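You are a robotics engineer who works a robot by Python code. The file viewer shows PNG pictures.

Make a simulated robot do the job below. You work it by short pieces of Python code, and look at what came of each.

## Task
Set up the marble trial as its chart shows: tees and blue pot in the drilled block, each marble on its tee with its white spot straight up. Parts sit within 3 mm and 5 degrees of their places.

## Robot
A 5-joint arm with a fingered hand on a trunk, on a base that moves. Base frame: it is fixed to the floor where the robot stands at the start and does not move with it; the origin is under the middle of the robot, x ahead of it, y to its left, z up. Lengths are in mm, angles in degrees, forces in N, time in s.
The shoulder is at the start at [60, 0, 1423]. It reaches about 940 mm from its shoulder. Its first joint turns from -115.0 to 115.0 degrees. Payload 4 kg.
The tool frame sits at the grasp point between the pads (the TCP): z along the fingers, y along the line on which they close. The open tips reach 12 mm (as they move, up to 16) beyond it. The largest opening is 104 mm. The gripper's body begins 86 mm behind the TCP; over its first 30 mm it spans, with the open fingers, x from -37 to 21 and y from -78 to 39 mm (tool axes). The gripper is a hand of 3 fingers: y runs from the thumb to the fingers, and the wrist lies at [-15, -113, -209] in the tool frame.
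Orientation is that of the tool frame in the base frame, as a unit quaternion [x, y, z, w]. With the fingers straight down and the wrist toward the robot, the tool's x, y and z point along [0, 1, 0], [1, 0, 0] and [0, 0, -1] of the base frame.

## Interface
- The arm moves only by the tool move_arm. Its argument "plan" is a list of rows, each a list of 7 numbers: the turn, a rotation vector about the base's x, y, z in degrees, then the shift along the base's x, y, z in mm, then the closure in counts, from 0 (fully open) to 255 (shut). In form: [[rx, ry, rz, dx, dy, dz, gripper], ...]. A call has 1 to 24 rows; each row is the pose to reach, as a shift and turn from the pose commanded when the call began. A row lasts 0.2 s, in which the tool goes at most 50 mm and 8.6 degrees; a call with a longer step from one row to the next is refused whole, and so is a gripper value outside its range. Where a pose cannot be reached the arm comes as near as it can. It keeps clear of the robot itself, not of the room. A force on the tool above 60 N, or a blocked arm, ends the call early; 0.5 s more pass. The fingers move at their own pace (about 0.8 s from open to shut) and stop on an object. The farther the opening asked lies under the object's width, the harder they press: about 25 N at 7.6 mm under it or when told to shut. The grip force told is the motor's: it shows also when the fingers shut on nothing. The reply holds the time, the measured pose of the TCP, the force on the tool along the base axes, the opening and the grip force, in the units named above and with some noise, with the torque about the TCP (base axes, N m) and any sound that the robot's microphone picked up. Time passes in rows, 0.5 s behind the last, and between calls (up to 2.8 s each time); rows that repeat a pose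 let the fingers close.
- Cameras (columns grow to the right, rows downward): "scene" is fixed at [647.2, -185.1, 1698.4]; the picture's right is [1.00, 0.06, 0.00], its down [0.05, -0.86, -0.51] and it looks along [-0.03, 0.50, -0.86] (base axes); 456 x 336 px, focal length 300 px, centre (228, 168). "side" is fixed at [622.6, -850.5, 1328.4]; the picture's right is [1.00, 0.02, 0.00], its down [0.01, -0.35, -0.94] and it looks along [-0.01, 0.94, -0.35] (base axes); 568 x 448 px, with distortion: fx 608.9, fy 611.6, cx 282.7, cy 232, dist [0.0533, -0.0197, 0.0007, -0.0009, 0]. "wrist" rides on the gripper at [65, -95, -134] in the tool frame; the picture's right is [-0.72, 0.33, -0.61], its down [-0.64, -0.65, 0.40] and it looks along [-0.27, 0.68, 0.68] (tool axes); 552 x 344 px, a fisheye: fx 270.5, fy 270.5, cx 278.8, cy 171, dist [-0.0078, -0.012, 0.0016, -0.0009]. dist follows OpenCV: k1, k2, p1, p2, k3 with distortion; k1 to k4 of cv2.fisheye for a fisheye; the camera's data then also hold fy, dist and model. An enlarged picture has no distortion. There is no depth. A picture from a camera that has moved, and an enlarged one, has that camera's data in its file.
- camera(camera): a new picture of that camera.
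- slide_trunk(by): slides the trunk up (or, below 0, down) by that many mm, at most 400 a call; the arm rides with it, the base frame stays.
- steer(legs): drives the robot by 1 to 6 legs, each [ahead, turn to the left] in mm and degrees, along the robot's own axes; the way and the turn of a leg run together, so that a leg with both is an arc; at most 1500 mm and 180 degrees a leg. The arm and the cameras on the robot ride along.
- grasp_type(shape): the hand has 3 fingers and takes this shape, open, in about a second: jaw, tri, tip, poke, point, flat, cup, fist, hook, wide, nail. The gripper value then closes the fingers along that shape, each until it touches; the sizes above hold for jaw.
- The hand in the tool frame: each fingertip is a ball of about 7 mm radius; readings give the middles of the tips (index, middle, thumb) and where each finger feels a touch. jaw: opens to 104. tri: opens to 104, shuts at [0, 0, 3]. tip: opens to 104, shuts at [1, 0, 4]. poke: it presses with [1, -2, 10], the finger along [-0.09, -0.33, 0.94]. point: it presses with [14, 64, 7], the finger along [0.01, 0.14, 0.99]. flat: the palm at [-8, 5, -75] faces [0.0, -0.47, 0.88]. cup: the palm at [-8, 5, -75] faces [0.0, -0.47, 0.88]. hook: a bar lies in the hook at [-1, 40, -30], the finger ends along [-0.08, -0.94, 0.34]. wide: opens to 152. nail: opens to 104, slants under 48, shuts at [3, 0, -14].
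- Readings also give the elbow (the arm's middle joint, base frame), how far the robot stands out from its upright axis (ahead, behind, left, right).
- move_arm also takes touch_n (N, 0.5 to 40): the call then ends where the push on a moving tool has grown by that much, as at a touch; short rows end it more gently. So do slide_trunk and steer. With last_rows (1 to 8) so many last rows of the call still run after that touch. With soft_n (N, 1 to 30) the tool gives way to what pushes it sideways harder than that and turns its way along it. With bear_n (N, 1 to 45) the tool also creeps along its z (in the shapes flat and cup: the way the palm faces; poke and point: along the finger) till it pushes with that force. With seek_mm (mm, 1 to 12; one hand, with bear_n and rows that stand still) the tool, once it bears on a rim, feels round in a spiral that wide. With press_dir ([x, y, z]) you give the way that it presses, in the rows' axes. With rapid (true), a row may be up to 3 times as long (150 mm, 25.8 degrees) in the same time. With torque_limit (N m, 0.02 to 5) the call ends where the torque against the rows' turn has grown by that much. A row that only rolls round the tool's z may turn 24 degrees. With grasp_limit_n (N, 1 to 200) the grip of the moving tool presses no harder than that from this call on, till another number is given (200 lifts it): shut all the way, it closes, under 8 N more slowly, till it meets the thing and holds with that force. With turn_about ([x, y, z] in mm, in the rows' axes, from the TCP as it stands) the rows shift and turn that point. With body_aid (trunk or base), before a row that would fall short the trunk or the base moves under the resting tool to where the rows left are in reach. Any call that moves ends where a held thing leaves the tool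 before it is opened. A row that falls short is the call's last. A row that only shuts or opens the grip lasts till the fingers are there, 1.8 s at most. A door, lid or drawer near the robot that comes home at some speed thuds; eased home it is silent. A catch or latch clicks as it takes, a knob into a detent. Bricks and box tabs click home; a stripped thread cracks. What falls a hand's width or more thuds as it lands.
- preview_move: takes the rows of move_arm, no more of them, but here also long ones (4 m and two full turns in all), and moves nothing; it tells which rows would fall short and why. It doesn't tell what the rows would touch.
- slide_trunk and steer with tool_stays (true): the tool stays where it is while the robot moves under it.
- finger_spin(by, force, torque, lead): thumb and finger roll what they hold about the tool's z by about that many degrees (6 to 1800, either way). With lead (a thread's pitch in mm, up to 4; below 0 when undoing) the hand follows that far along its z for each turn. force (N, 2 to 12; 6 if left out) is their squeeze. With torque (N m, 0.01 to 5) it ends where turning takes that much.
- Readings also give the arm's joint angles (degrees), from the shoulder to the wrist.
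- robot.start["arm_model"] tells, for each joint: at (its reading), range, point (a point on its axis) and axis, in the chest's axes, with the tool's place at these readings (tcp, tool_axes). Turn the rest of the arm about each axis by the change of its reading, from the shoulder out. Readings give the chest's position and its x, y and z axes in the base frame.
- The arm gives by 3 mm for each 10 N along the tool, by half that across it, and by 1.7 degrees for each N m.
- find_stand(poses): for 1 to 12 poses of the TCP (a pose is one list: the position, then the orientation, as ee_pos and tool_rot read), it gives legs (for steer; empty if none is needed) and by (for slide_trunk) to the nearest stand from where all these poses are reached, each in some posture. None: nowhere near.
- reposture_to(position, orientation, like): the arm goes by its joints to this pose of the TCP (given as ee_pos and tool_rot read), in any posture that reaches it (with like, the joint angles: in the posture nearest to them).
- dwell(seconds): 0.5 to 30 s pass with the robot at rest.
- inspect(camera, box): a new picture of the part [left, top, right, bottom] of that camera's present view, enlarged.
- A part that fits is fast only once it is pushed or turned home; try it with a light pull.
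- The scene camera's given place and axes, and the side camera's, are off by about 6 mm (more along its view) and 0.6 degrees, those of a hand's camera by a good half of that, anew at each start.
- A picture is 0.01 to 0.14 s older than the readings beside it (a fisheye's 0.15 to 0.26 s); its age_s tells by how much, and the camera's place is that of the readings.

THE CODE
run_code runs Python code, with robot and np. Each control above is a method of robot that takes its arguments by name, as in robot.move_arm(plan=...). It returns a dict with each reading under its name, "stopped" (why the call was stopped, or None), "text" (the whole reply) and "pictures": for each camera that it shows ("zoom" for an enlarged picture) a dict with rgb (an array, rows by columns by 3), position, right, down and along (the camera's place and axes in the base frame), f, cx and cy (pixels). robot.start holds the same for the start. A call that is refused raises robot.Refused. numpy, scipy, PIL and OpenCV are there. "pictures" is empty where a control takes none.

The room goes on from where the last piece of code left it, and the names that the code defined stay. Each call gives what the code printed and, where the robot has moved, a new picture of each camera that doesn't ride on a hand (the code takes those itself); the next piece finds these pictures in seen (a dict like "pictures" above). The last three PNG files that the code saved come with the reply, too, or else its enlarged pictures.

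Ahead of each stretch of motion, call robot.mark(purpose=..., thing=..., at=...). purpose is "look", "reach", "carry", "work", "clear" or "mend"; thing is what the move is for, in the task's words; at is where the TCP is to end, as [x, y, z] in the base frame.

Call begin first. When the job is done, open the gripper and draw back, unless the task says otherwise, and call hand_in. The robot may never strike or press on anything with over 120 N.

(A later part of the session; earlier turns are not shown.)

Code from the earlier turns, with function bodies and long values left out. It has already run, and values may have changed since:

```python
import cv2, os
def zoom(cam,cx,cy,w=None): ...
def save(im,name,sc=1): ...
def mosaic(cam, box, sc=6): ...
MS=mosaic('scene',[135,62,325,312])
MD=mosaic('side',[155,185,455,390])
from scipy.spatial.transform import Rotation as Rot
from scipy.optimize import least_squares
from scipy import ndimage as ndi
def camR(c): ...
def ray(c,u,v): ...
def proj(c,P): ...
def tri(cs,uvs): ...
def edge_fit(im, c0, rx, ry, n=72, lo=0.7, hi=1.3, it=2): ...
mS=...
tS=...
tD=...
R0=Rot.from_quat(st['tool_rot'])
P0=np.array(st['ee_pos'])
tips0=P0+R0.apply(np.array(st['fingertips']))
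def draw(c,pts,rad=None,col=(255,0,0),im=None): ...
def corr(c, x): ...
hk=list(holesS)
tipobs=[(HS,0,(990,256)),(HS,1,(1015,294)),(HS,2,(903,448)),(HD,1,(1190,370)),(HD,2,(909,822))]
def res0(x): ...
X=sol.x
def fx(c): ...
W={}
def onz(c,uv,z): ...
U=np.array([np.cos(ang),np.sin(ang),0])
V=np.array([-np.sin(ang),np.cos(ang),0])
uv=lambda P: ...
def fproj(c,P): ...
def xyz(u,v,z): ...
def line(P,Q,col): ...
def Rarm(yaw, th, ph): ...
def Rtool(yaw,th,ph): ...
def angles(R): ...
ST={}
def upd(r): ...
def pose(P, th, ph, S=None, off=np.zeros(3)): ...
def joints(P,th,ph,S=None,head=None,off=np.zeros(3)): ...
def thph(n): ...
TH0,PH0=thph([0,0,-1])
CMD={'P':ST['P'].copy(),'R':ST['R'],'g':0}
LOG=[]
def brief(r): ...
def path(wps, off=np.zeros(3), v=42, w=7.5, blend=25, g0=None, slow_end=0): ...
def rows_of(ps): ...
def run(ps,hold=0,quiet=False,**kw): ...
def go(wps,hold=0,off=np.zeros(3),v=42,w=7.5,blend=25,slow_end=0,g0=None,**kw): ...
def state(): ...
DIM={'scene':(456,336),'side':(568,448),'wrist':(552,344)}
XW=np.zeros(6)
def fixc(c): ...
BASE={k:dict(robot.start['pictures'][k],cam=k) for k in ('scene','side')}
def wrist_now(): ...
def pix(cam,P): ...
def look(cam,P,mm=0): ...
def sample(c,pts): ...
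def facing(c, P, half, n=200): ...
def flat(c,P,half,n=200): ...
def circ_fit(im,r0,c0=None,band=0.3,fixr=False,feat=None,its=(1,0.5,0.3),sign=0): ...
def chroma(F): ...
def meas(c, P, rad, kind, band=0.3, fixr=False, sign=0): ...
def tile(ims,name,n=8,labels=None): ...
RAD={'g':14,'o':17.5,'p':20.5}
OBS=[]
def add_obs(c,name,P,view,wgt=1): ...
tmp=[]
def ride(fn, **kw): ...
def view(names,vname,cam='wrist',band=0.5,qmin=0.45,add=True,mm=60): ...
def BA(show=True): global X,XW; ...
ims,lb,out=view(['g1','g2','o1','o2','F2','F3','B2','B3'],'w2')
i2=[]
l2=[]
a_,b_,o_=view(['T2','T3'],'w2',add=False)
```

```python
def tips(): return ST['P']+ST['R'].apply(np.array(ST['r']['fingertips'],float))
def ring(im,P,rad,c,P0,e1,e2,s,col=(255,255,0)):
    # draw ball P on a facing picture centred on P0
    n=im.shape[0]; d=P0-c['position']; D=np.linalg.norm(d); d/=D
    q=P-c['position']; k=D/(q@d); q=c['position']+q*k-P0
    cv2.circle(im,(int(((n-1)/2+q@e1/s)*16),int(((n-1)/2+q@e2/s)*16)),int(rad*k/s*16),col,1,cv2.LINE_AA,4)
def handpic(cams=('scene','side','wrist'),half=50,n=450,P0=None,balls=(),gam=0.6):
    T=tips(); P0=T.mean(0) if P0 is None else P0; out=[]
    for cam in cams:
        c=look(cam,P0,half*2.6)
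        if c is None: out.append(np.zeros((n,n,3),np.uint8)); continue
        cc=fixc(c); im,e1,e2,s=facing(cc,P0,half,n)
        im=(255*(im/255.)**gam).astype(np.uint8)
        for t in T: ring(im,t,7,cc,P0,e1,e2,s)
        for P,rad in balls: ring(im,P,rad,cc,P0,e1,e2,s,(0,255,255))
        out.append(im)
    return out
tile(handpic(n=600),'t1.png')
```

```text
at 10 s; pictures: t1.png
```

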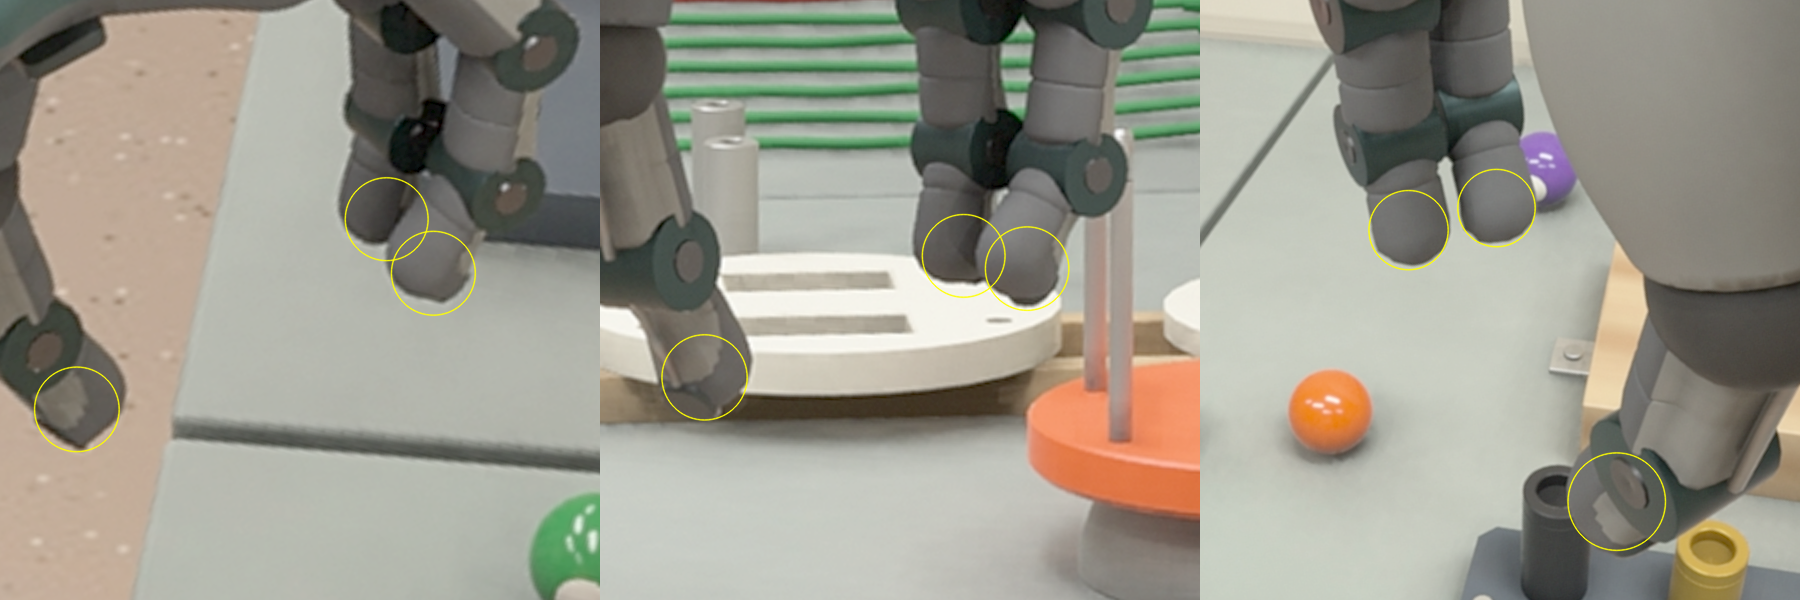

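```python
robot.mark(purpose='reach',thing='black tee',at=(W['T1']-[0,0,12]).round(0).tolist())
r=ride(robot.slide_trunk,by=-120)
SH=[]
_upd=upd
def upd(r):
    _upd(r); SH.append(np.r_[ST['S'],ST['head']])
    m=np.mean(SH,0)
    if np.linalg.norm(SH[-1][:3]-m[:3])>3: SH[:]=SH[-1:]; m=SH[-1]
    ST['S']=m[:3].copy(); ST['head']=m[3]; return r
upd(r)
OT=np.array([-2.0,0,0])
r=go([(W['T1']+[0,0,32],TH0,0,140)],off=OT,hold=1)
wrist_now()
ims,lb,out=view(['g1','g2','o1','o2','p1','o3','F1','F2','F3','B1','B2','B3'],'w3',add=False)
tile(ims,'t1.png',8,lb); tile(handpic(n=500),'t2.png'); save(BASE['wrist']['rgb'],'w.png',2)
```

```text
t 12.4 P [310.8, 554.9, 910.4] err [ 0.3 -0.8 -1. ] ang [54.7 42.  -0. ] rerr [-0.04  0.02 -0.03] F [1.2, 0.2, 0.3] open 47.6 gf 0.0 stop None
    fingertips: [[6.1, 31.1, 3.4], [-10.7, 30.2, 2.8], [0.5, -32.8, 2.3]]
[51.7, 228.4, 17.7] [52.3, 227.4, 1304.5] [-37.1, 60.4, 0.0, 140.9, 0.0, -69.3, 0.0]
t 13.9 P [420.4, 598.4, 900.4] err [ 2.2 -0.2 -0.7] ang [47. 53. -0.] rerr [-0.   -0.    0.03] F [0.1, -0.5, -0.1] open 48.0 gf 0.1 stop None
    fingertips: [[6.1, 31.1, 3.4], [-10.7, 30.2, 2.8], [0.5, -32.8, 2.3]]
    joints allow a turn about the tool's z of: [0.0, 0.0]
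at 14 s; pictures: scene, side, t1.png, t2.png, w.png
```

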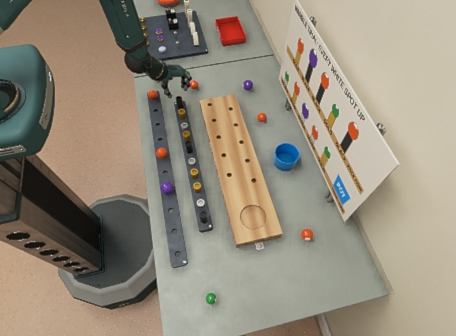

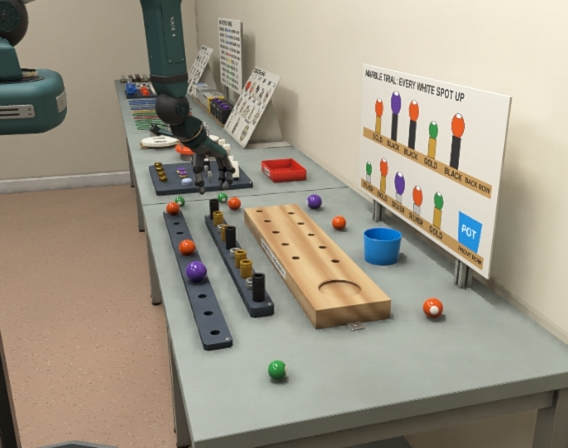

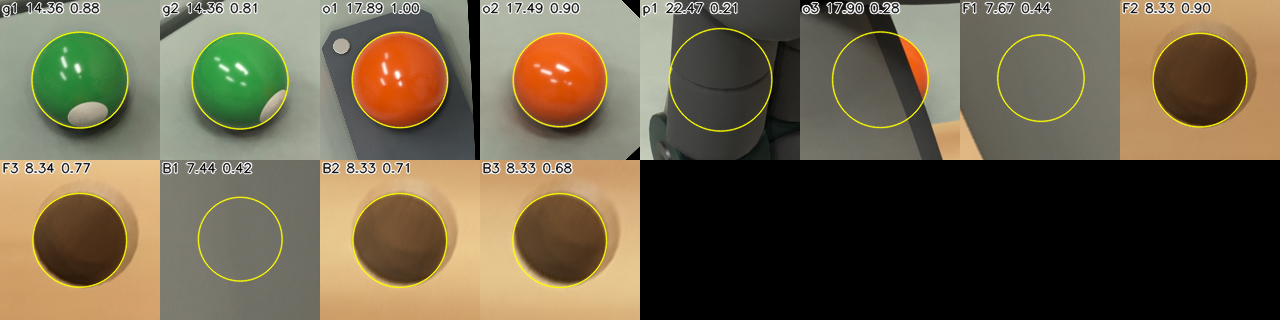

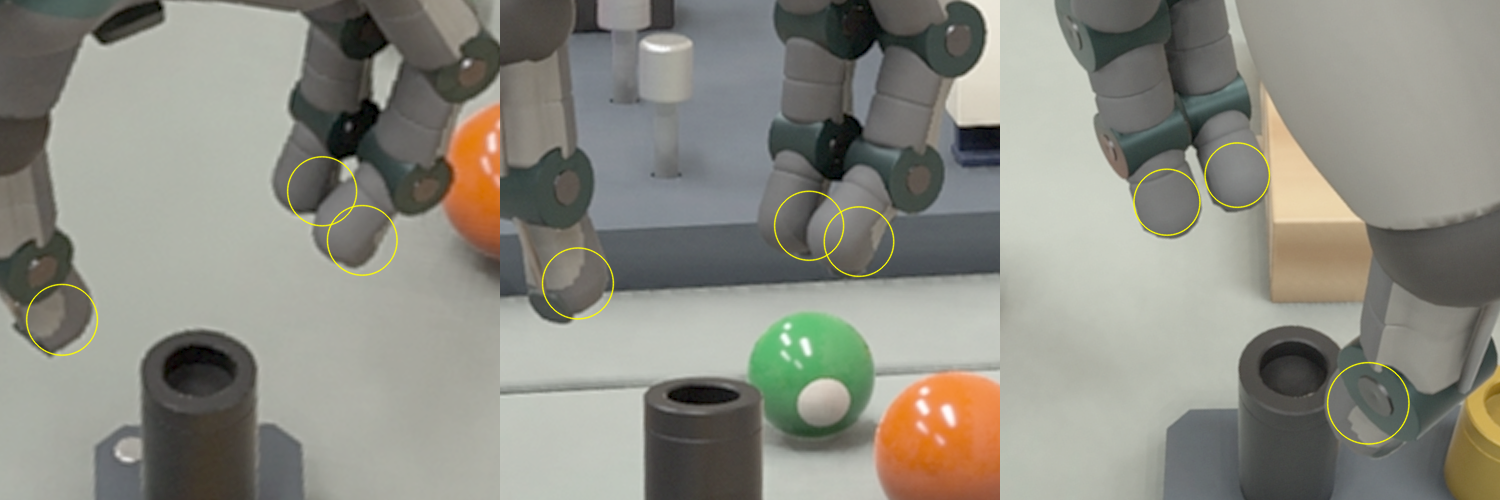

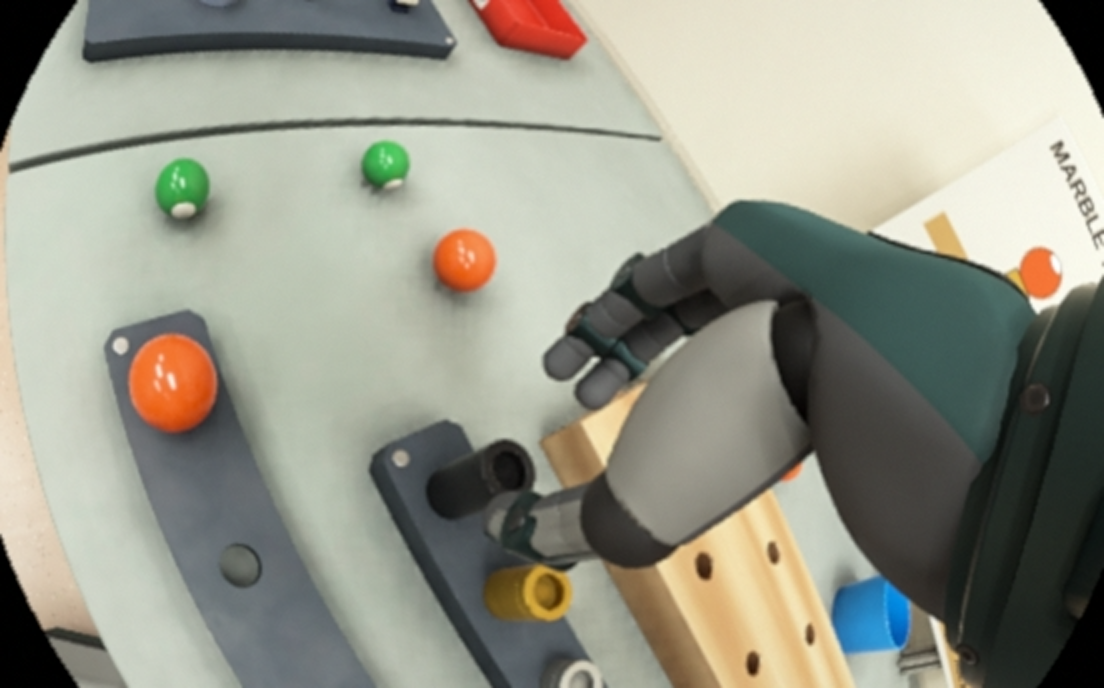

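```python
for c,k,P,q in out:
    if q>0.6: add_obs(c,k,P,'w3')
print(BASE['wrist']['position'],ST['P']+ST['R'].apply([65,-95,-134]))
TOOLOBS=[]  # (camera picture without rgb, view, tool point, ray in camera axes, TCP, R, sd)
def tipclick(cam,P0,half,n,clicks,view_,sd=0.7):
    c=look(cam,P0,half*2.6); cc=fixc(c); im,e1,e2,s=facing(cc,P0,half,n)
    for i,(x,y) in clicks.items():
        P=P0+(x-(n-1)/2)*s*e1+(y-(n-1)/2)*s*e2; d=camR(cc)@(P-cc['position']); d/=np.linalg.norm(d)
        TOOLOBS.append(dict(cam=cam,pos=np.array(c['position'],float),M=camR(c),d=d,view=view_,Pw=tips()[i],sd=sd))
P0_=tips().mean(0)
tipclick('scene',P0_,50,500,{0:(309,178),1:(351,231),2:(57,316)},'w3',1.0)
tipclick('side',P0_,50,500,{0:(293,224),1:(345,236),2:(70,283)},'w3',1.0)
tipclick('wrist',P0_,50,500,{0:(166,202),1:(236,175),2:(368,408)},'w3',0.7)
VC={}
def BA(show=True):
    global X,XW
    names=sorted({o['name'] for o in OBS}); views=sorted({o['view'] for o in OBS if o['cam']=='wrist'})
    ni={n:i for i,n in enumerate(names)}; vi={n:i for i,n in enumerate(views)}
    AL=OBS+TOOLOBS; no=len(OBS)
    pos=np.array([o['pos'] for o in AL]); M=np.array([o['M'] for o in AL]); d=np.array([o['d'] for o in AL]); wg=np.array([o['w']/0.2 for o in OBS]+[1/o['sd'] for o in TOOLOBS])
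    ip=np.array([ni[o['name']] for o in OBS]); cam=np.array([o['cam'] for o in AL]); iv=np.array([vi.get(o['view'],0) for o in AL])
    vc=np.array([[o['pos'] for o in OBS if o['view']==v][0] for v in views])
    Pw=np.array([o['Pw'] for o in TOOLOBS])
    hs=[ni[k] for k in hk]; tb=[k for k in ('g1','g2','g3','o2','o3','o5','p1') if k in ni]
    def errs(x):
        Pv=x[18:18+6*len(views)].reshape(-1,6); Pt=x[18+6*len(views):].reshape(-1,3)
        C=pos.copy(); Dd=np.einsum('nji,nj->ni',M,d)
        for cn,xx in (('scene',x[:6]),('side',x[6:12])):
            m=cam==cn; C[m]+=xx[:3]; Dd[m]=Rot.from_rotvec(np.radians(xx[3:])).apply(Dd[m])
        m=cam=='wrist'
        C[m]+=np.einsum('nji,j->ni',M[m],x[12:15])+Pv[iv[m],:3]
        Dd[m]=Rot.from_rotvec(np.radians(Pv[iv[m],3:])).apply(np.einsum('nji,nj->ni',M[m],Rot.from_rotvec(np.radians(x[15:18])).apply(d[m])))
        j=iv[no:]; Q=vc[j]+Pv[j,:3]+Rot.from_rotvec(np.radians(Pv[j,3:])).apply(Pw-vc[j])
        return np.cross(np.vstack([Pt[ip],Q])-C,Dd),Pv,Pt
    Pprior=np.array([W[k] for k in names])
    def res(x):
        E,Pv,Pt=errs(x)
        r=[(E*wg[:,None]).ravel(),(Pv/[.6,.6,.6,.12,.12,.12]).ravel(),x[:12]/np.array([6,6,6,.5,.5,.5]*2),x[12:18]/[4,4,4,.35,.35,.35]]
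        r.append((Pt[hs,2]-Pt[hs,2].mean())/0.05)
        zz=np.array([Pt[ni[k],2]-RAD[k[0]] for k in tb]); r.append((zz-zz.mean())/0.3)
        for c,i,uv_ in tipobs:
            cc=corr(c,x[:6] if c['cam']=='scene' else x[6:12]); r.append((proj(cc,tips0[i])-np.array(uv_)/1.5)/3)
        r.append((Pt-Pprior).ravel()/50)
        return np.concatenate(r)
    x0=np.r_[X,XW,np.zeros(6*len(views)),Pprior.ravel()]
    s=least_squares(res,x0,loss='soft_l1',f_scale=2.0,x_scale='jac'); x=s.x
    X=x[:12]; XW=x[12:18]; E,Pv,Pt=errs(x)
    for k in names: W[k]=Pt[ni[k]].copy()
    VC.update(dict(zip(views,Pv)))
    if show:
        cov=np.linalg.pinv(s.jac.T@s.jac); sd_=np.sqrt(np.diag(cov))
        print('X',X.round(2),'XW',XW.round(2),'cost',round(s.cost,1),len(OBS))
        print('view',dict(zip(views,Pv.round(2).tolist())))
        print('F3',W['F3'].round(2),'sd',sd_[18+6*len(views):].reshape(-1,3)[ni['F3']].round(2))
        en=np.linalg.norm(E,axis=1); print('rms',np.sqrt((en[:no]**2).mean()).round(2),[(o.get('name'),o['view'],round(e,1)) for o,e in zip(AL,en) if e>0.6])
BA()
for k in tS: W[k]=tri([fx(MS),fx(MD)],[tS[k],tD[k]])[0]
for k in tS:
    P,r,q,im=meas(MS,W[k],7.6,'hole',band=0.2); add_obs(MS,k,P,'scene')
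    if k in('T1','T2','T5','T7','T8','T10'):
        P,r,q,im=meas(MD,W[k],7.3,'hole',band=0.2); add_obs(MD,k,P,'side',0.5)
ims=[];lb=[]
for k in ('T1','T2','T3'):
    c=look('wrist',W[k],50)
    if c is None: continue
    P,r,q,im=meas(c,W[k],7.5,'hole',band=0.3); ims.append(im); lb.append(f'{k} {r:.2f} {q:.2f}')
    if q>0.6: add_obs(c,k,P,'w3')
for c,k,P,q in o_: pass
tile(ims,'t1.png',8,lb); BA()
print({k:uv(v).round(1).tolist() for k,v in W.items()})
```

```text
[ 307.9  575.  1035.1] [ 308.08795502  573.18086931 1034.4       ]
X [ 2.29  5.15 -2.78  0.16  0.02 -0.14  0.06 -6.36  0.5  -0.03  0.33  0.18] XW [-3.7   6.06 -0.25  0.11  0.33  0.12] cost 24.4 72
view {'w1': [-0.34, -0.34, -0.18, 0.16, -0.17, -0.01], 'w2': [1.45, -0.1, -0.27, -0.16, -0.01, -0.11], 'w3': [-0.78, 0.49, 0.17, 0.01, 0.1, 0.1]}
F3 [579.98 447.15 839.26] sd [0.67 0.74 0.57]
rms 0.11 [(None, 'w3', np.float64(0.9)), (None, 'w3', np.float64(1.4)), (None, 'w3', np.float64(0.6)), (None, 'w3', np.float64(0.6)), (None, 'w3', np.float64(0.9)), (None, 'w3', np.float64(0.6))]
X [ 2.26  5.09 -2.94  0.16  0.02 -0.14 -0.03 -6.24  0.42 -0.03  0.33  0.18] XW [-3.67  6.02 -0.25  0.1   0.33  0.12] cost 25.0 89
view {'w1': [-0.34, -0.37, -0.2, 0.17, -0.18, -0.01], 'w2': [1.45, -0.1, -0.26, -0.16, -0.01, -0.12], 'w3': [-0.77, 0.51, 0.18, 0.01, 0.1, 0.09]}
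F3 [579.96 447.12 839.26] sd [0.67 0.73 0.57]
rms 0.11 [(None, 'w3', np.float64(0.9)), (None, 'w3', np.float64(1.5)), (None, 'w3', np.float64(0.7)), (None, 'w3', np.float64(0.6)), (None, 'w3', np.float64(0.9)), (None, 'w3', np.float64(0.6))]
{'F1': [684.3, 416.6, 839.3], 'F2': [684.4, 338.5, 839.3], 'F3': [684.4, 260.4, 839.3], 'F4': [684.6, 182.3, 839.3], 'F5': [684.7, 104.1, 839.3], 'B1': [756.5, 377.5, 839.3], 'B2': [756.6, 299.6, 839.3], 'B3': [756.7, 221.3, 839.3], 'B4': [756.8, 143.2, 839.3], 'B5': [756.9, 65.0, 839.3], 'g1': [507.6, 624.1, 816.9], 'g2': [627.5, 624.9, 816.9], 'o1': [479.7, 527.7, 829.9], 'o2': [647.0, 553.2, 820.3], 'p1': [856.6, 497.7, 823.5], 'o3': [864.0, 327.3, 820.3], 'o4': [480.2, 247.4, 829.8], 'p2': [480.2, 106.9, 834.0], 'o5': [865.8, -138.1, 820.4], 'g3': [549.9, -244.3, 816.8], 'T1': [574.8, 446.7, 869.9], 'T2': [574.9, 394.8, 853.7], 'T3': [575.1, 342.6, 837.7], 'T4': [575.1, 290.7, 853.7], 'T5': [575.2, 238.5, 869.7], 'T6': [575.1, 186.1, 838.1], 'T7': [575.3, 134.6, 853.4], 'T8': [575.4, 82.3, 853.4], 'T9': [575.3, 29.8, 838.0], 'T10': [575.5, -22.1, 869.6]}
at 14 s; pictures: t1.png
```

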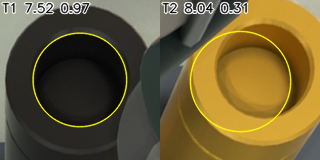

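```python
def camtool(c,P,R): return R.inv().apply(c['position']-P), Rot.from_matrix(R.as_matrix().T@camR(c).T)
print(camtool(robot.start['pictures']['wrist'],P0,R0)[0],camtool(robot.start['pictures']['wrist'],P0,R0)[1].as_euler('xyz',degrees=True))
for v,r in zip(['w1','w2','w3'],[LOG[0],LOG[1],LOG[3]]):
    o=[o for o in OBS if o['view']==v][0]; R=Rot.from_quat(r['tool_rot'])
    print(v,R.inv().apply(o['pos']-np.array(r['ee_pos'])),Rot.from_matrix(R.as_matrix().T@o['M'].T).as_euler('xyz',degrees=True))
for i in range(3):
    c=robot.camera(camera='wrist')['pictures']['wrist']; print(c['position'],c['along'],c['age_s'])
print(robot.preview_move(plan=[[0,0,0,0,0,0,140]])['text'])
print(CMD['P']+CMD['R'].apply(np.array(ST['r']['fingertips'])))
print(open('now.json').read()[:1500])
```

```text
[  65.89665041  -94.38589296 -133.48522268] [ 30.75314053  37.94224593 155.44234539]
w1 [  64.89626442  -93.64457553 -134.35087769] [ 30.79461675  37.90019011 155.55145127]
w2 [  65.09705557  -93.57009914 -136.38504282] [ 30.86902806  37.66593568 155.63777729]
w3 [  66.37735169  -93.79689325 -134.7       ] [ 30.70974708  37.82075675 155.76298832]
[ 307.9  575.  1035.1] [ 0.6632  0.3144 -0.6791] 0.199
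[ 307.9  575.  1035.1] [ 0.6632  0.3144 -0.6791] 0.199
[ 307.9  575.  1035.1] [ 0.6632  0.3144 -0.6791] 0.199
every row is in reach
fingertips at the last pose, as now bent (base frame): [[436.0, 625.0, 895.0], [447.0, 613.0, 896.0], [397.0, 575.0, 897.0]]
[[434.90764935 625.55482489 897.74993483]
 [446.58188835 613.4402329  898.34893782]
 [395.42887926 574.99795154 898.84960274]]
{"scene": "pics/116_scene", "side": "pics/116_side"}
at 14 s; pictures: scene, side
```

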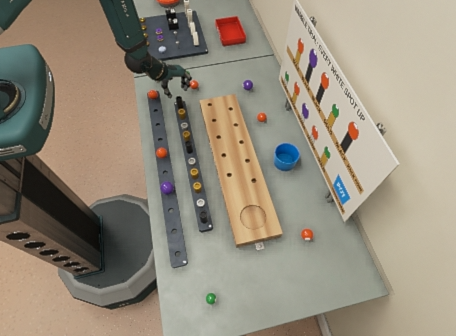

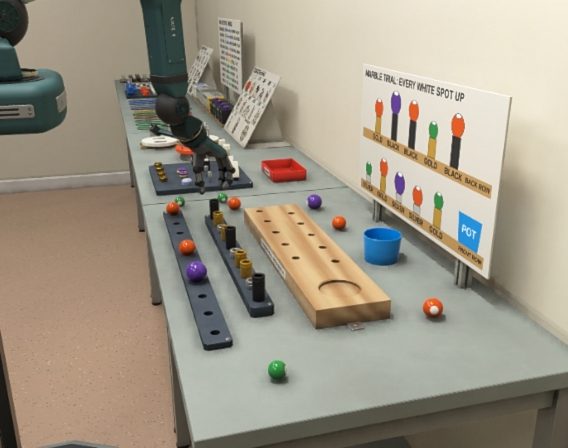

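```python
CT=np.array([65.3,-94.5,-134.3])
RC=Rot.concatenate([camtool(robot.start['pictures']['wrist'],P0,R0)[1]]+[Rot.from_matrix(Rot.from_quat(r['tool_rot']).as_matrix().T@[o for o in OBS if o['view']==v][0]['M'].T) for v,r in zip(['w1','w2','w3'],[LOG[0],LOG[1],LOG[3]])]).mean()
def campose(c):
    R=Rot.from_matrix(camR(c).T)*RC.inv(); return c['position']-R.apply(CT),R
Pc,Rc=campose(BASE['wrist'])
for o,i in zip(TOOLOBS,[0,1,2]*3): o['Pw']=Pc+Rc.apply(np.array(ST['r']['fingertips'])[i])
BA()
VIS={k for k in W}   # landmarks that are still in place
WC=dict(x=np.zeros(6),c=np.zeros(3))
_fixc=fixc
def fixc(c):
    d=_fixc(c)
    if c['cam']=='wrist' and np.allclose(c['position'],WC['c']):
        Rr=Rot.from_rotvec(np.radians(WC['x'][3:])); d['position']=d['position']+WC['x'][:3]
        for k in('right','down','along'): d[k]=Rr.apply(d[k])
    return d
def hidden(P):
    # rough mask of the hand in the wrist picture
    u=pix('wrist',P)*2
    poly=np.array([(535,350),(590,290),(640,245),(735,190),(900,225),(1104,270),(1104,688),(940,688),(930,620),(800,480),(680,560),(560,580),(470,550),(470,490),(580,470),(600,425),(570,415)],np.float32)
    return cv2.pointPolygonTest(poly,(float(u[0]),float(u[1])),True)>-8
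NV=[3]
def localize(keep=False,show=True,nmax=9,skip=()):
    c0=wrist_now(); WC.update(x=np.zeros(6),c=np.array(c0['position']))
    cand=[]
    for k in VIS:
        if k in skip: continue
        u=pix('wrist',W[k]); dd=W[k]-c0['position']; D=np.linalg.norm(dd)
        if dd@c0['along']<0.3*D or not(12<u[0]<540 and 12<u[1]<332) or hidden(W[k]) or np.hypot(u[0]-278,u[1]-171)>265: continue
        if k[0] in 'FBT' and -dd[2]/D<0.38: continue
        cand.append((D,k))
    L=[];ims=[];lb=[]
    for D,k in sorted(cand):
        if len(L)>=nmax: break
        c=look('wrist',W[k],70 if k[0] in 'gop' else 40)
        if k[0] in 'gop': P,r,q,im=meas(c,W[k],RAD[k[0]],'ball',band=0.25); ok=abs(r/RAD[k[0]]-1)<0.04
        elif k[0]=='T': P,r,q,im=meas(c,W[k],7.5,'hole',band=0.35); ok=abs(r-7.5)<0.25
        else: P,r,q,im=meas(c,W[k],8.3,'hole',band=0.4); ok=abs(r-8.32)<0.15
        ims.append(im); lb.append(f'{k} {r:.2f} {q:.2f}')
        if ok and q>0.6: L.append((c,k,P))
    cc=fixc(c0); C=cc['position']
    Pc,Rc=campose(c0)
    pri=np.r_[(ST['P']-Pc)/2,np.degrees((ST['R']*Rc.inv()).as_rotvec())/2]
    x=pri; rms=0
    if L:
        Dd=np.array([(P-C)/np.linalg.norm(P-C) for c,k,P in L]); Q=np.array([W[k] for c,k,P in L])
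        f=lambda x:np.r_[(np.cross(Q-C-x[:3],Rot.from_rotvec(np.radians(x[3:])).apply(Dd))/0.15).ravel(),(x-pri)/[.7,.7,.7,.12,.12,.12]]
        s=least_squares(f,pri,loss='soft_l1',f_scale=1.5); x=s.x; rms=np.sqrt((s.fun[:-6]**2).sum()/len(L))*0.15
    if keep and L:
        NV[0]+=1
        for c,k,P in L: add_obs(c,k,P,f'w{NV[0]}')
    WC['x']=x; Rr=Rot.from_rotvec(np.radians(x[3:]))
    ST['Pv']=C+x[:3]+Rr.apply(Pc-C); ST['Rv']=Rr*Rc
    ST['d']=ST['Pv']-CMD['P']; ST['dr']=np.degrees((ST['Rv']*CMD['R'].inv()).as_rotvec()); ST['lims']=(ims,lb)
    DL.append((CMD['P'].copy(),angles(CMD['R']),ST['d'].copy(),ST['dr'].copy(),ST['P']-CMD['P'],len(L)))
    if show: print('loc',[k for c,k,P in L],'rms %.2f'%rms,'true-cmd',ST['d'].round(2),ST['dr'].round(2),'read-cmd',(ST['P']-CMD['P']).round(1))
    return ST['d']
DL=[]
d=localize()
def tips(): return ST['Pv']+ST['Rv'].apply(np.array(ST['r']['fingertips'],float))
OT=np.array([-2.0,0,0])
robot.mark(purpose='reach',thing='black tee',at=(W['T1']-[0,0,12]).round(0).tolist())
ps=path([(W['T1']-[0,0,12]-d,TH0,0,150)],off=OT)
ps+=[(ps[-1][0],ps[-1][1],255)]
r=run(ps,grasp_limit_n=12)
d=localize(skip=['T1'])
tile(handpic(n=500),'t2.png')
```

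```text
X [ 2.54  5.3  -2.07  0.16  0.01 -0.12  0.54 -6.68  0.92 -0.03  0.33  0.2 ] XW [-3.83  5.38 -0.48  0.12  0.32  0.11] cost 26.1 89
view {'w1': [-0.35, -0.56, -0.22, 0.16, -0.18, -0.02], 'w2': [1.54, -0.09, -0.31, -0.17, -0.01, -0.11], 'w3': [-0.73, 0.52, 0.09, 0.0, 0.1, 0.1]}
F3 [579.97 447.76 839.37] sd [0.67 0.74 0.57]
rms 0.11 [(None, 'w3', np.float64(0.9)), (None, 'w3', np.float64(1.7)), (None, 'w3', np.float64(0.7)), (None, 'w3', np.float64(1.1)), (None, 'w3', np.float64(0.6))]
loc ['T1', 'o1', 'T2', 'g1', 'o2', 'g2', 'F2', 'F3', 'B2'] rms 0.10 true-cmd [ 0.9   1.36 -0.64] [-0.12  0.12 -0.1 ] read-cmd [ 2.2 -0.2 -0.7]
t 16.7 P [419.2, 595.0, 856.4] err [ 0.5  0.6 -2.3] ang [46.2 53.  -0.2] rerr [-0.04 -0.11 -0.28] F [0.8, 0.1, 1.3] open 16.8 gf 9.4 stop None
    fingertips: [[5.7, 14.9, 4.0], [-11.2, 14.5, 3.4], [-0.1, -17.8, 3.3]]
    touch: [[4.2, 9.3, 4.3], [-8.3, 9.7, 3.9], [-0.9, -11.4, 3.9]]
    joints allow a turn about the tool's z of: [0.0, 0.0]
loc ['o1', 'g1', 'o2', 'g2', 'F2', 'F3', 'B2'] rms 0.08 true-cmd [ 1.63  0.13 -1.34] [-0.07 -0.01 -0.24] read-cmd [ 0.5  0.6 -2.3]
at 17 s; pictures: scene, side, t2.png
```

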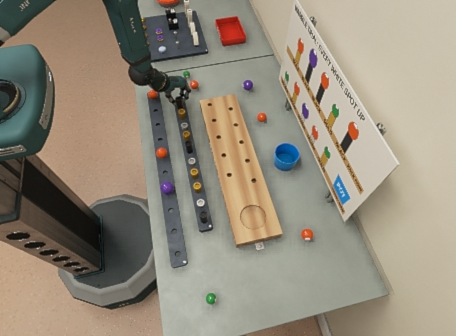

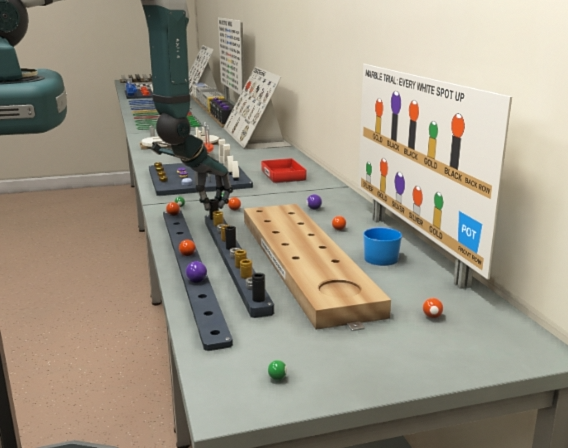

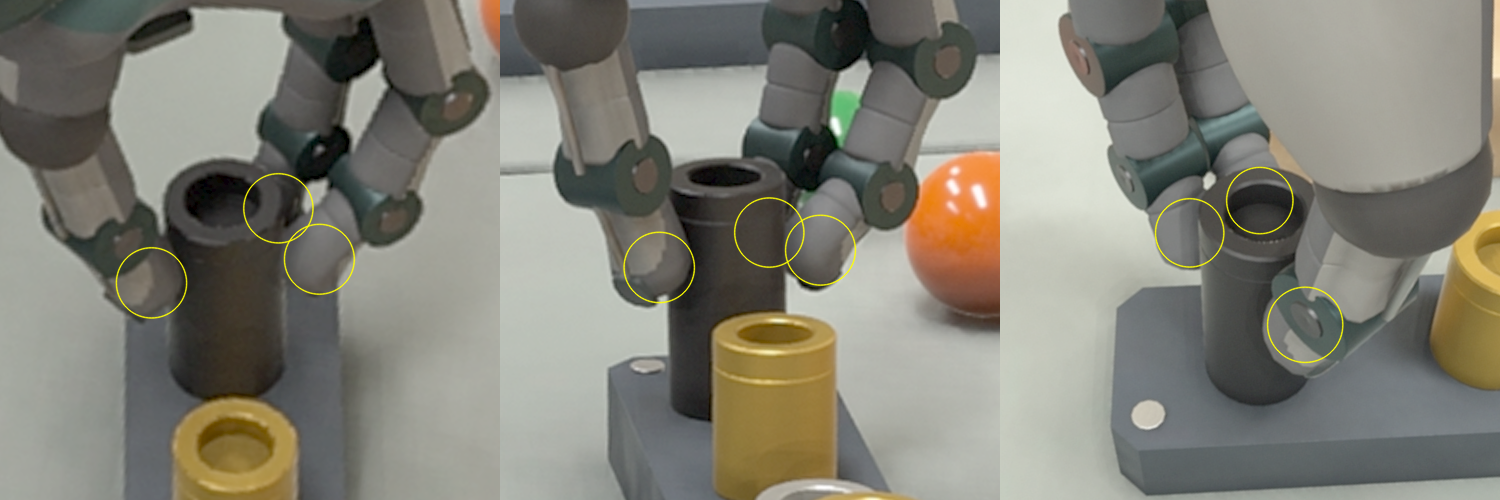

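```python
VIS.discard('T1')
HT={'T1':48,'T2':32,'T3':16,'T4':32,'T5':48,'T6':16,'T7':32,'T8':32,'T9':16,'T10':48}
ZB=W['F3'][2]+0.7
foot=ST['Rv'].inv().apply(W['T1']-[0,0,48]-ST['Pv']); print('tee foot in tool',foot)
robot.mark(purpose='carry',thing='black tee',at=(W['B2']+[0,0,36]).round(0).tolist())
cur=CMD['P']+CMD['R'].apply(foot)
tgt=np.r_[W['B2'][:2],ZB+24]-ST['d']
r=go([(cur+[0,0,68],TH0,0,255),(tgt+[0,0,22],TH0,0,255),(tgt,TH0,0,255)],off=foot,hold=1,blend=30)
d=localize(keep=True)
tile(handpic(n=600,P0=ST['Pv']+ST['Rv'].apply(foot),half=45),'t2.png')
```

```text
tee foot in tool [-0.58903844  0.42355438 35.30256384]
t 19.1 P [636.4, 506.5, 898.0] err [ 0.8  0.1 -2.7] ang [24.8 53.2  0.2] rerr [ 0.02  0.25 -0.24] F [0.1, -0.3, -0.6] open 17.1 gf 11.9 stop None
    fingertips: [[7.3, 14.0, 4.1], [-11.7, 14.5, 4.4], [-0.6, -16.5, 3.0]]
    touch: [[5.2, 9.4, 4.4], [-8.1, 10.2, 4.1], [-0.9, -11.9, 3.4]]
    joints allow a turn about the tool's z of: [0.0, 0.0]
loc ['F2', 'F1', 'B1', 'B3', 'o3', 'B4', 'p1'] rms 0.15 true-cmd [ 3.5   0.62 -0.46] [-0.09  0.27 -0.21] read-cmd [ 0.8  0.1 -2.7]
at 19 s; pictures: scene, side, t2.png
```

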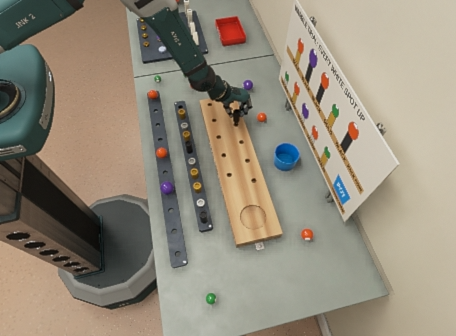

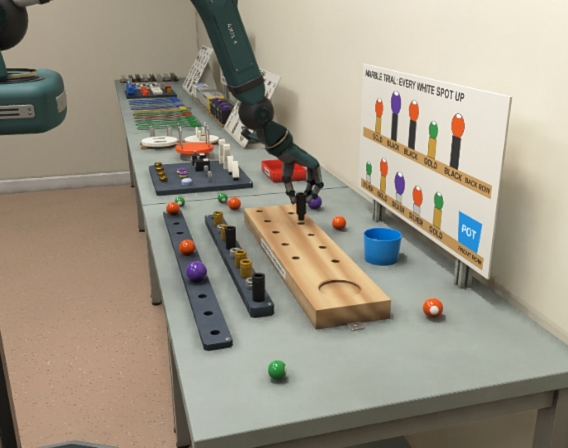

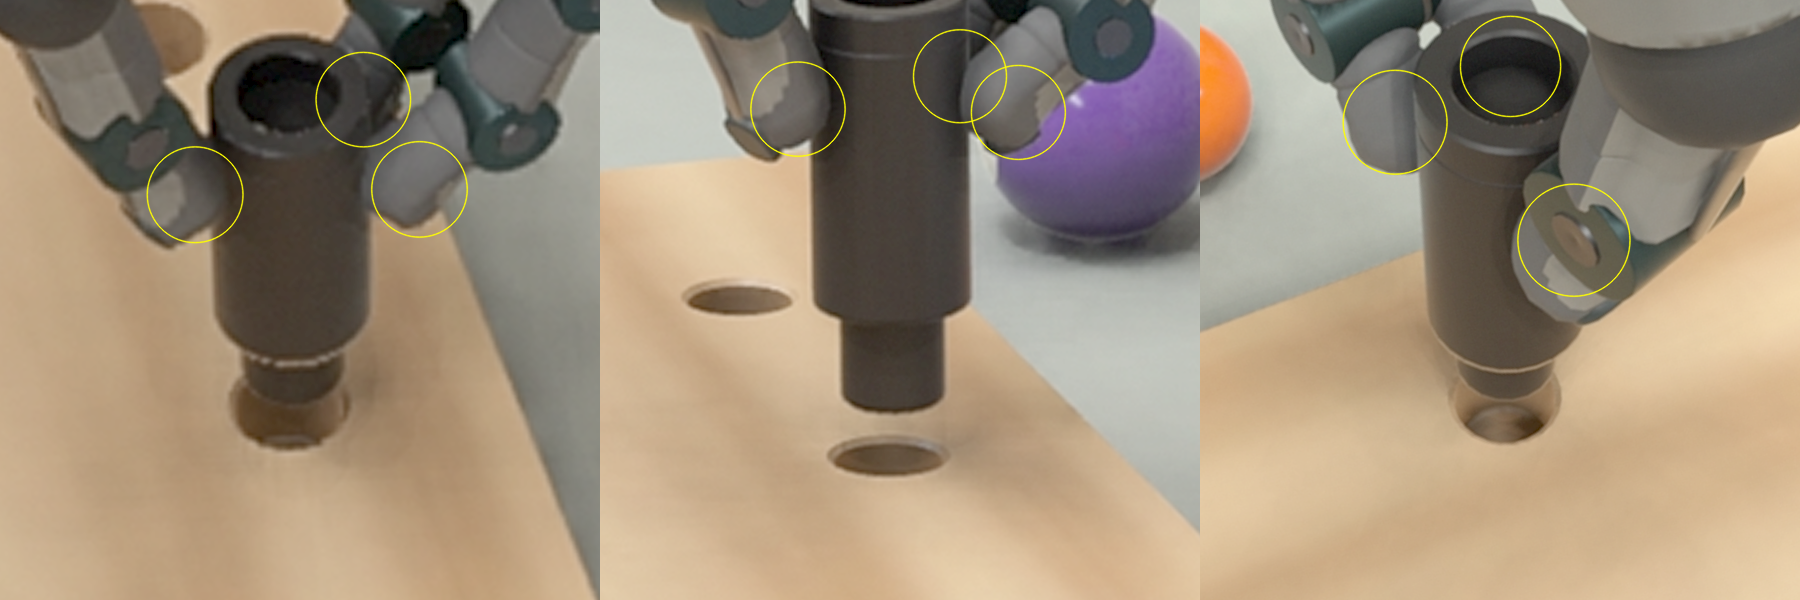

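```python
BA()
def edge_search(F,u,nrm,rng_,sig=0.8):
    t=np.linspace(-1,1,41)[None,:]*np.reshape(rng_,(-1,1))
    x=u[:,0:1]+nrm[:,0:1]*t; y=u[:,1:2]+nrm[:,1:2]*t
    v=np.stack([ndi.map_coordinates(F[...,k],[y,x],order=1,mode='nearest') for k in range(F.shape[2])],-1)
    g=np.linalg.norm(np.gradient(v,axis=1),axis=2)/np.maximum(t[:,1:2]-t[:,0:1],1e-6)
    g=ndi.gaussian_filter1d(g,1.5,axis=1,mode='nearest'); gw=g*(1-0.35*np.linspace(-1,1,41)**2)
    i=gw.argmax(1); n=np.arange(len(u)); t=np.broadcast_to(t,g.shape)
    ok=(i>0)&(i<40)&(u[:,0]>3)&(u[:,1]>3)&(u[:,0]<F.shape[1]-3)&(u[:,1]<F.shape[0]-3)
    return t[n,i],g[n,i]*ok
def tee_pts(x,c,h,stem=True):
    f=x[:3]; ax=Rot.from_rotvec(np.radians([x[3],x[4],0])).apply([0,0,1.])
    d=c['position']-f; fr=d-ax*(d@ax); Dh=np.linalg.norm(fr); fr/=Dh; sd=np.cross(ax,fr)
    P=[];T=[]
    def sides(r,zs):
        for s in(-1,1):
            for z in zs: P.append(f+ax*z+r*(s*sd*np.sqrt(1-(r/Dh)**2)+fr*r/Dh)); T.append(ax)
    def arc(r,z,angs):
        for a in np.radians(angs): P.append(f+ax*z+r*(fr*np.cos(a)+sd*np.sin(a))); T.append(-fr*np.sin(a)+sd*np.cos(a))
    el=(d@ax)/Dh
    sides(RT,np.linspace(1.5,h-2,max(4,h//3)))
    arc(RT-0.2,0.2,np.linspace(-80,80,13))
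    if stem:
        if 9.3*el<11: sides(RS,np.linspace(-9.3*el-1,-LS+1,5))
        arc(RS-0.2,-LS+0.2,np.linspace(-80,80,13))
    if c['cam']!='side': arc(7.5,h,np.linspace(0,345,16))
    else: arc(7.3,h,np.linspace(100,260,7))
    return np.array(P),np.array(T)
RT,RS,LS=12.0,7.7,14.0
def fit_tee(f0,h,stem=True,cams=('scene','side','wrist'),name='t1.png'):
    cs=[look(cam,f0+[0,0,h/2-7],h+45) for cam in cams]; cs=[fixc(c) for c in cs if c is not None]
    Fs=[cv2.GaussianBlur(np.sqrt(c['rgb'].astype(np.float32))*16,(0,0),0.8) for c in cs]
    x=np.r_[f0,0,0.]; x0=x.copy()
    for rg in (3.5,2.5,1.5,0.9,0.7):
        data=[]
        for c,F in zip(cs,Fs):
            P,T=tee_pts(x,c,h,stem); u=proj(c,P); t=proj(c,P+T*0.1)-u; t/=np.linalg.norm(t,axis=1,keepdims=True); nr=np.stack([t[:,1],-t[:,0]],-1)
            k=np.linalg.norm(proj(c,P+0.1*np.cross(T,(P-c['position']))/np.linalg.norm(np.cross(T,(P-c['position'])),axis=1,keepdims=True))-u,axis=1)*10
            o,g=edge_search(F,u,nr,rg*k); data.append((u+nr*o[:,None],nr,np.clip(g/6,0,1)/k,len(P)))
        def res(x):
            r=[]
            for c,(tg,nr,wg,n) in zip(cs,data):
                P,_=tee_pts(x,c,h,stem)
                r.append(((proj(c,P)-tg)*nr).sum(1)*wg if len(P)==n else np.zeros(n))
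            return np.concatenate(r+[(x-x0)*[.03,.03,.03,.05,.05]])
        s=least_squares(res,x,loss='cauchy',f_scale=max(0.15,rg*0.15)); x=s.x
    ims=[]
    for c in cs:
        Pm=x[:3]+[0,0,h/2-7]; im,e1,e2,sc_=facing(c,Pm,h/2+22,330); im=np.ascontiguousarray(im)
        for p in tee_pts(x,c,h,stem)[0]: ring(im,p,0.15,c,Pm,e1,e2,sc_,(0,255,255))
        ims.append(im)
    return x,(np.abs(s.fun[:-5])<0.25).mean(),ims
d=localize()
x,q,ims=fit_tee(ST['Pv']+ST['Rv'].apply(foot),48); tile(ims,'t1.png')
print(x.round(2),q,'off',(x[:3]-W['B2']).round(2),'foot in tool',ST['Rv'].inv().apply(x[:3]-ST['Pv']))
```

```text
X [ 2.03  6.22 -3.81  0.17  0.02 -0.09  0.27 -4.33 -0.02 -0.03  0.33  0.23] XW [-3.72  5.29 -0.15  0.09  0.28  0.11] cost 30.6 96
view {'w1': [-0.64, -0.58, -0.46, 0.16, -0.2, 0.01], 'w2': [1.25, -0.28, -0.38, -0.19, -0.0, -0.11], 'w3': [-1.32, 0.12, 0.09, -0.02, 0.1, 0.1], 'w4': [0.96, 0.42, 0.08, 0.03, 0.02, -0.03]}
F3 [579.14 447.59 839.43] sd [0.6  0.58 0.54]
rms 0.11 [(None, 'w3', np.float64(0.8)), (None, 'w3', np.float64(1.7)), (None, 'w3', np.float64(0.8)), (None, 'w3', np.float64(1.2))]
loc ['F2', 'F1', 'B1', 'B3', 'o3', 'B4', 'p1'] rms 0.12 true-cmd [ 2.5   0.31 -0.56] [-0.1   0.22 -0.2 ] read-cmd [ 0.8  0.1 -2.7]
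[ 6.3712e+02  4.9592e+02  8.6656e+02 -1.1260e+01 -7.0000e-02] 0.6824034334763949 off [ 0.27 -9.98 27.13] foot in tool [-9.38005392 -5.22902854 33.61407023]
at 19 s; pictures: t1.png
```

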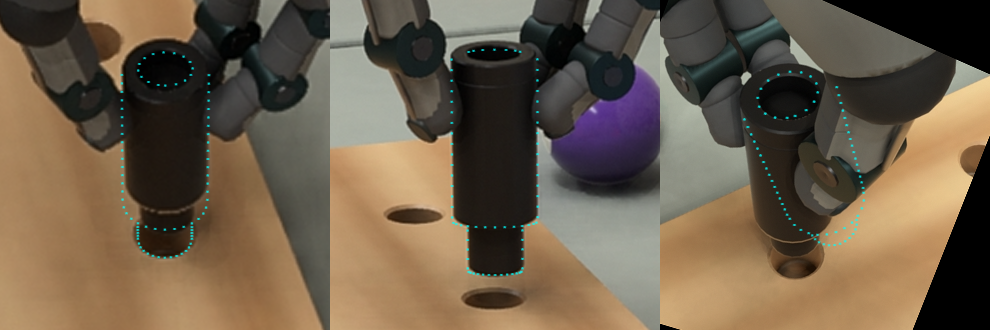

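```python
def fit_tee(f0,h,stem=True,cams=('scene','side','wrist'),span=2.5):
    cs=[look(cam,f0+[0,0,h/2-7],h+45) for cam in cams]; cs=[fixc(c) for c in cs if c is not None]
    Fs=[cv2.GaussianBlur(np.sqrt(c['rgb'].astype(np.float32))*16,(0,0),0.8) for c in cs]
    x=np.r_[f0,0,0.]
    def geo(c,x):
        P,T=tee_pts(x,c,h,stem); u=proj(c,P); t=proj(c,P+T*0.1)-u; t/=np.linalg.norm(t,axis=1,keepdims=True); nr=np.stack([t[:,1],-t[:,0]],-1)
        N=np.cross(T,P-c['position']); N/=np.linalg.norm(N,axis=1,keepdims=True)
        k=np.linalg.norm(proj(c,P+0.1*N)-u,axis=1)*10
        return P,u,nr,k
    g=np.arange(-span,span+.01,0.35); G=np.stack(np.meshgrid(g,g,g,indexing='ij'),-1).reshape(-1,3); sc=np.zeros(len(G))
    for c,F in zip(cs,Fs):
        P,u,nr,k=geo(c,x); Fb=cv2.GaussianBlur(F.mean(2),(0,0),max(0.5,0.2*k.mean())); gy,gx=np.gradient(Fb)
        uu=proj(c,P[None]+G[:,None]); co=[uu[...,1].ravel(),uu[...,0].ravel()]
        v=np.abs(ndi.map_coordinates(gx,co,order=1).reshape(len(G),-1)*nr[:,0]+ndi.map_coordinates(gy,co,order=1).reshape(len(G),-1)*nr[:,1])*k
        sc+=np.tanh(v/40).sum(1)
    x[:3]+=G[(sc-0.1*(G**2).sum(1)).argmax()]; x0=x.copy()
    for rg in (0.9,0.7,0.6):
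        data=[]
        for c,F in zip(cs,Fs):
            P,u,nr,k=geo(c,x); o,g=edge_search(F,u,nr,rg*k); data.append((u+nr*o[:,None],nr,np.clip(g*k/40,0,1)/k,len(P)))
        def res(x):
            r=[]
            for c,(tg,nr,wg,n) in zip(cs,data):
                P,_=tee_pts(x,c,h,stem)
                r.append(((proj(c,P)-tg)*nr).sum(1)*wg if len(P)==n else np.zeros(n))
            return np.concatenate(r+[(x-x0)*[.1,.1,.1,.1,.1]])
        s=least_squares(res,x,loss='soft_l1',f_scale=0.15); x=s.x
    ims=[]
    for c in cs:
        Pm=x[:3]+[0,0,h/2-7]; im,e1,e2,sc_=facing(c,Pm,h/2+22,330); im=np.ascontiguousarray((255*(im/255.)**0.7).astype(np.uint8))
        for p in tee_pts(x,c,h,stem)[0]: ring(im,p,0.15,c,Pm,e1,e2,sc_,(0,255,255))
        ims.append(im)
    return x,(np.abs(s.fun[:-5])<0.25).mean(),ims
np.set_printoptions(suppress=True,linewidth=160)
x,q,ims=fit_tee(ST['Pv']+ST['Rv'].apply([-1.9,0,foot[2]]),48); tile(ims,'t1.png')
print(x.round(2),q,'off',(x[:3]-W['B2']).round(2),'foot in tool',ST['Rv'].inv().apply(x[:3]-ST['Pv']))
```

```text
[637.34 505.34 864.69   0.23  -0.48] 0.7668161434977578 off [ 0.5  -0.56 25.27] foot in tool [-0.91584748 -1.07872114 35.4628501 ]
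at 19 s; pictures: t1.png
```

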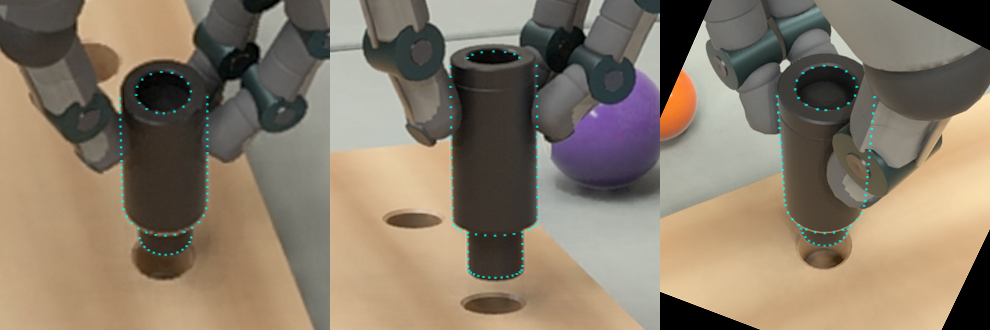

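```python
def line(dP,n=None,g=None,step=10):
    e=angles(CMD['R']); n=n or max(1,int(np.ceil(np.linalg.norm(dP)/step))); out=[]
    for i in range(1,n+1):
        P=CMD['P']+np.asarray(dP,float)*i/n; T,R,_=pose(P,e[1],e[2]); out.append((T,R,CMD['g'] if g is None else g,joints(P,e[1],e[2])))
    return out
def insert(x,hole):
    ZB=W['F3'][2]+0.7
    ax=Rot.from_rotvec(np.radians([x[3],x[4],0])).apply([0,0,1.]); tip=x[:3]-ax*10
    dxy=W[hole][:2]-tip[:2]; dz=ZB-x[2]-0.4; e=angles(CMD['R']); ps=[]
    n=int(np.ceil(-dz/5))
    for i in range(1,n+1):
        P=CMD['P']+np.r_[dxy,dz*i/n]; T,R,_=pose(P,TH0,0); ps.append((T,R,255,joints(P,TH0,0)))
    return run(ps,touch_n=7)
r=insert(x,'B2')
VIS.discard('B2'); d=localize()
x,q,ims=fit_tee(np.r_[W['B2'][:2],ZB+0.3],48,stem=False); tile(ims,'t1.png')
print(x.round(2),q,'off',(x[:3]-W['B2']).round(2),'foot in tool',ST['Rv'].inv().apply(x[:3]-ST['Pv']))
```

```text
t 20.6 P [635.9, 506.8, 875.0] err [ 0.9 -0.1 -0.8] ang [25.  53.1  0.2] rerr [ 0.06  0.1  -0.06] F [0.3, -0.4, 0.2] open 17.1 gf 12.3 stop None
    fingertips: [[7.3, 14.0, 4.1], [-11.7, 14.5, 4.4], [-0.6, -16.5, 3.0]]
    touch: [[4.1, 9.4, 4.2], [-7.5, 9.7, 4.4], [-1.3, -12.2, 2.3]]
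    joints allow a turn about the tool's z of: [0.0, 0.0]
loc ['F2', 'F1', 'B1', 'B3', 'o3', 'B4', 'p1'] rms 0.08 true-cmd [ 1.64 -0.05 -0.16] [-0.03  0.13 -0.2 ] read-cmd [ 0.9 -0.1 -0.8]
[636.4  505.49 840.59   0.21  -1.07] 0.8045977011494253 off [-0.44 -0.4   1.16] foot in tool [-1.14943397 -0.68977521 35.00583633]
at 21 s; pictures: scene, side, t1.png
```

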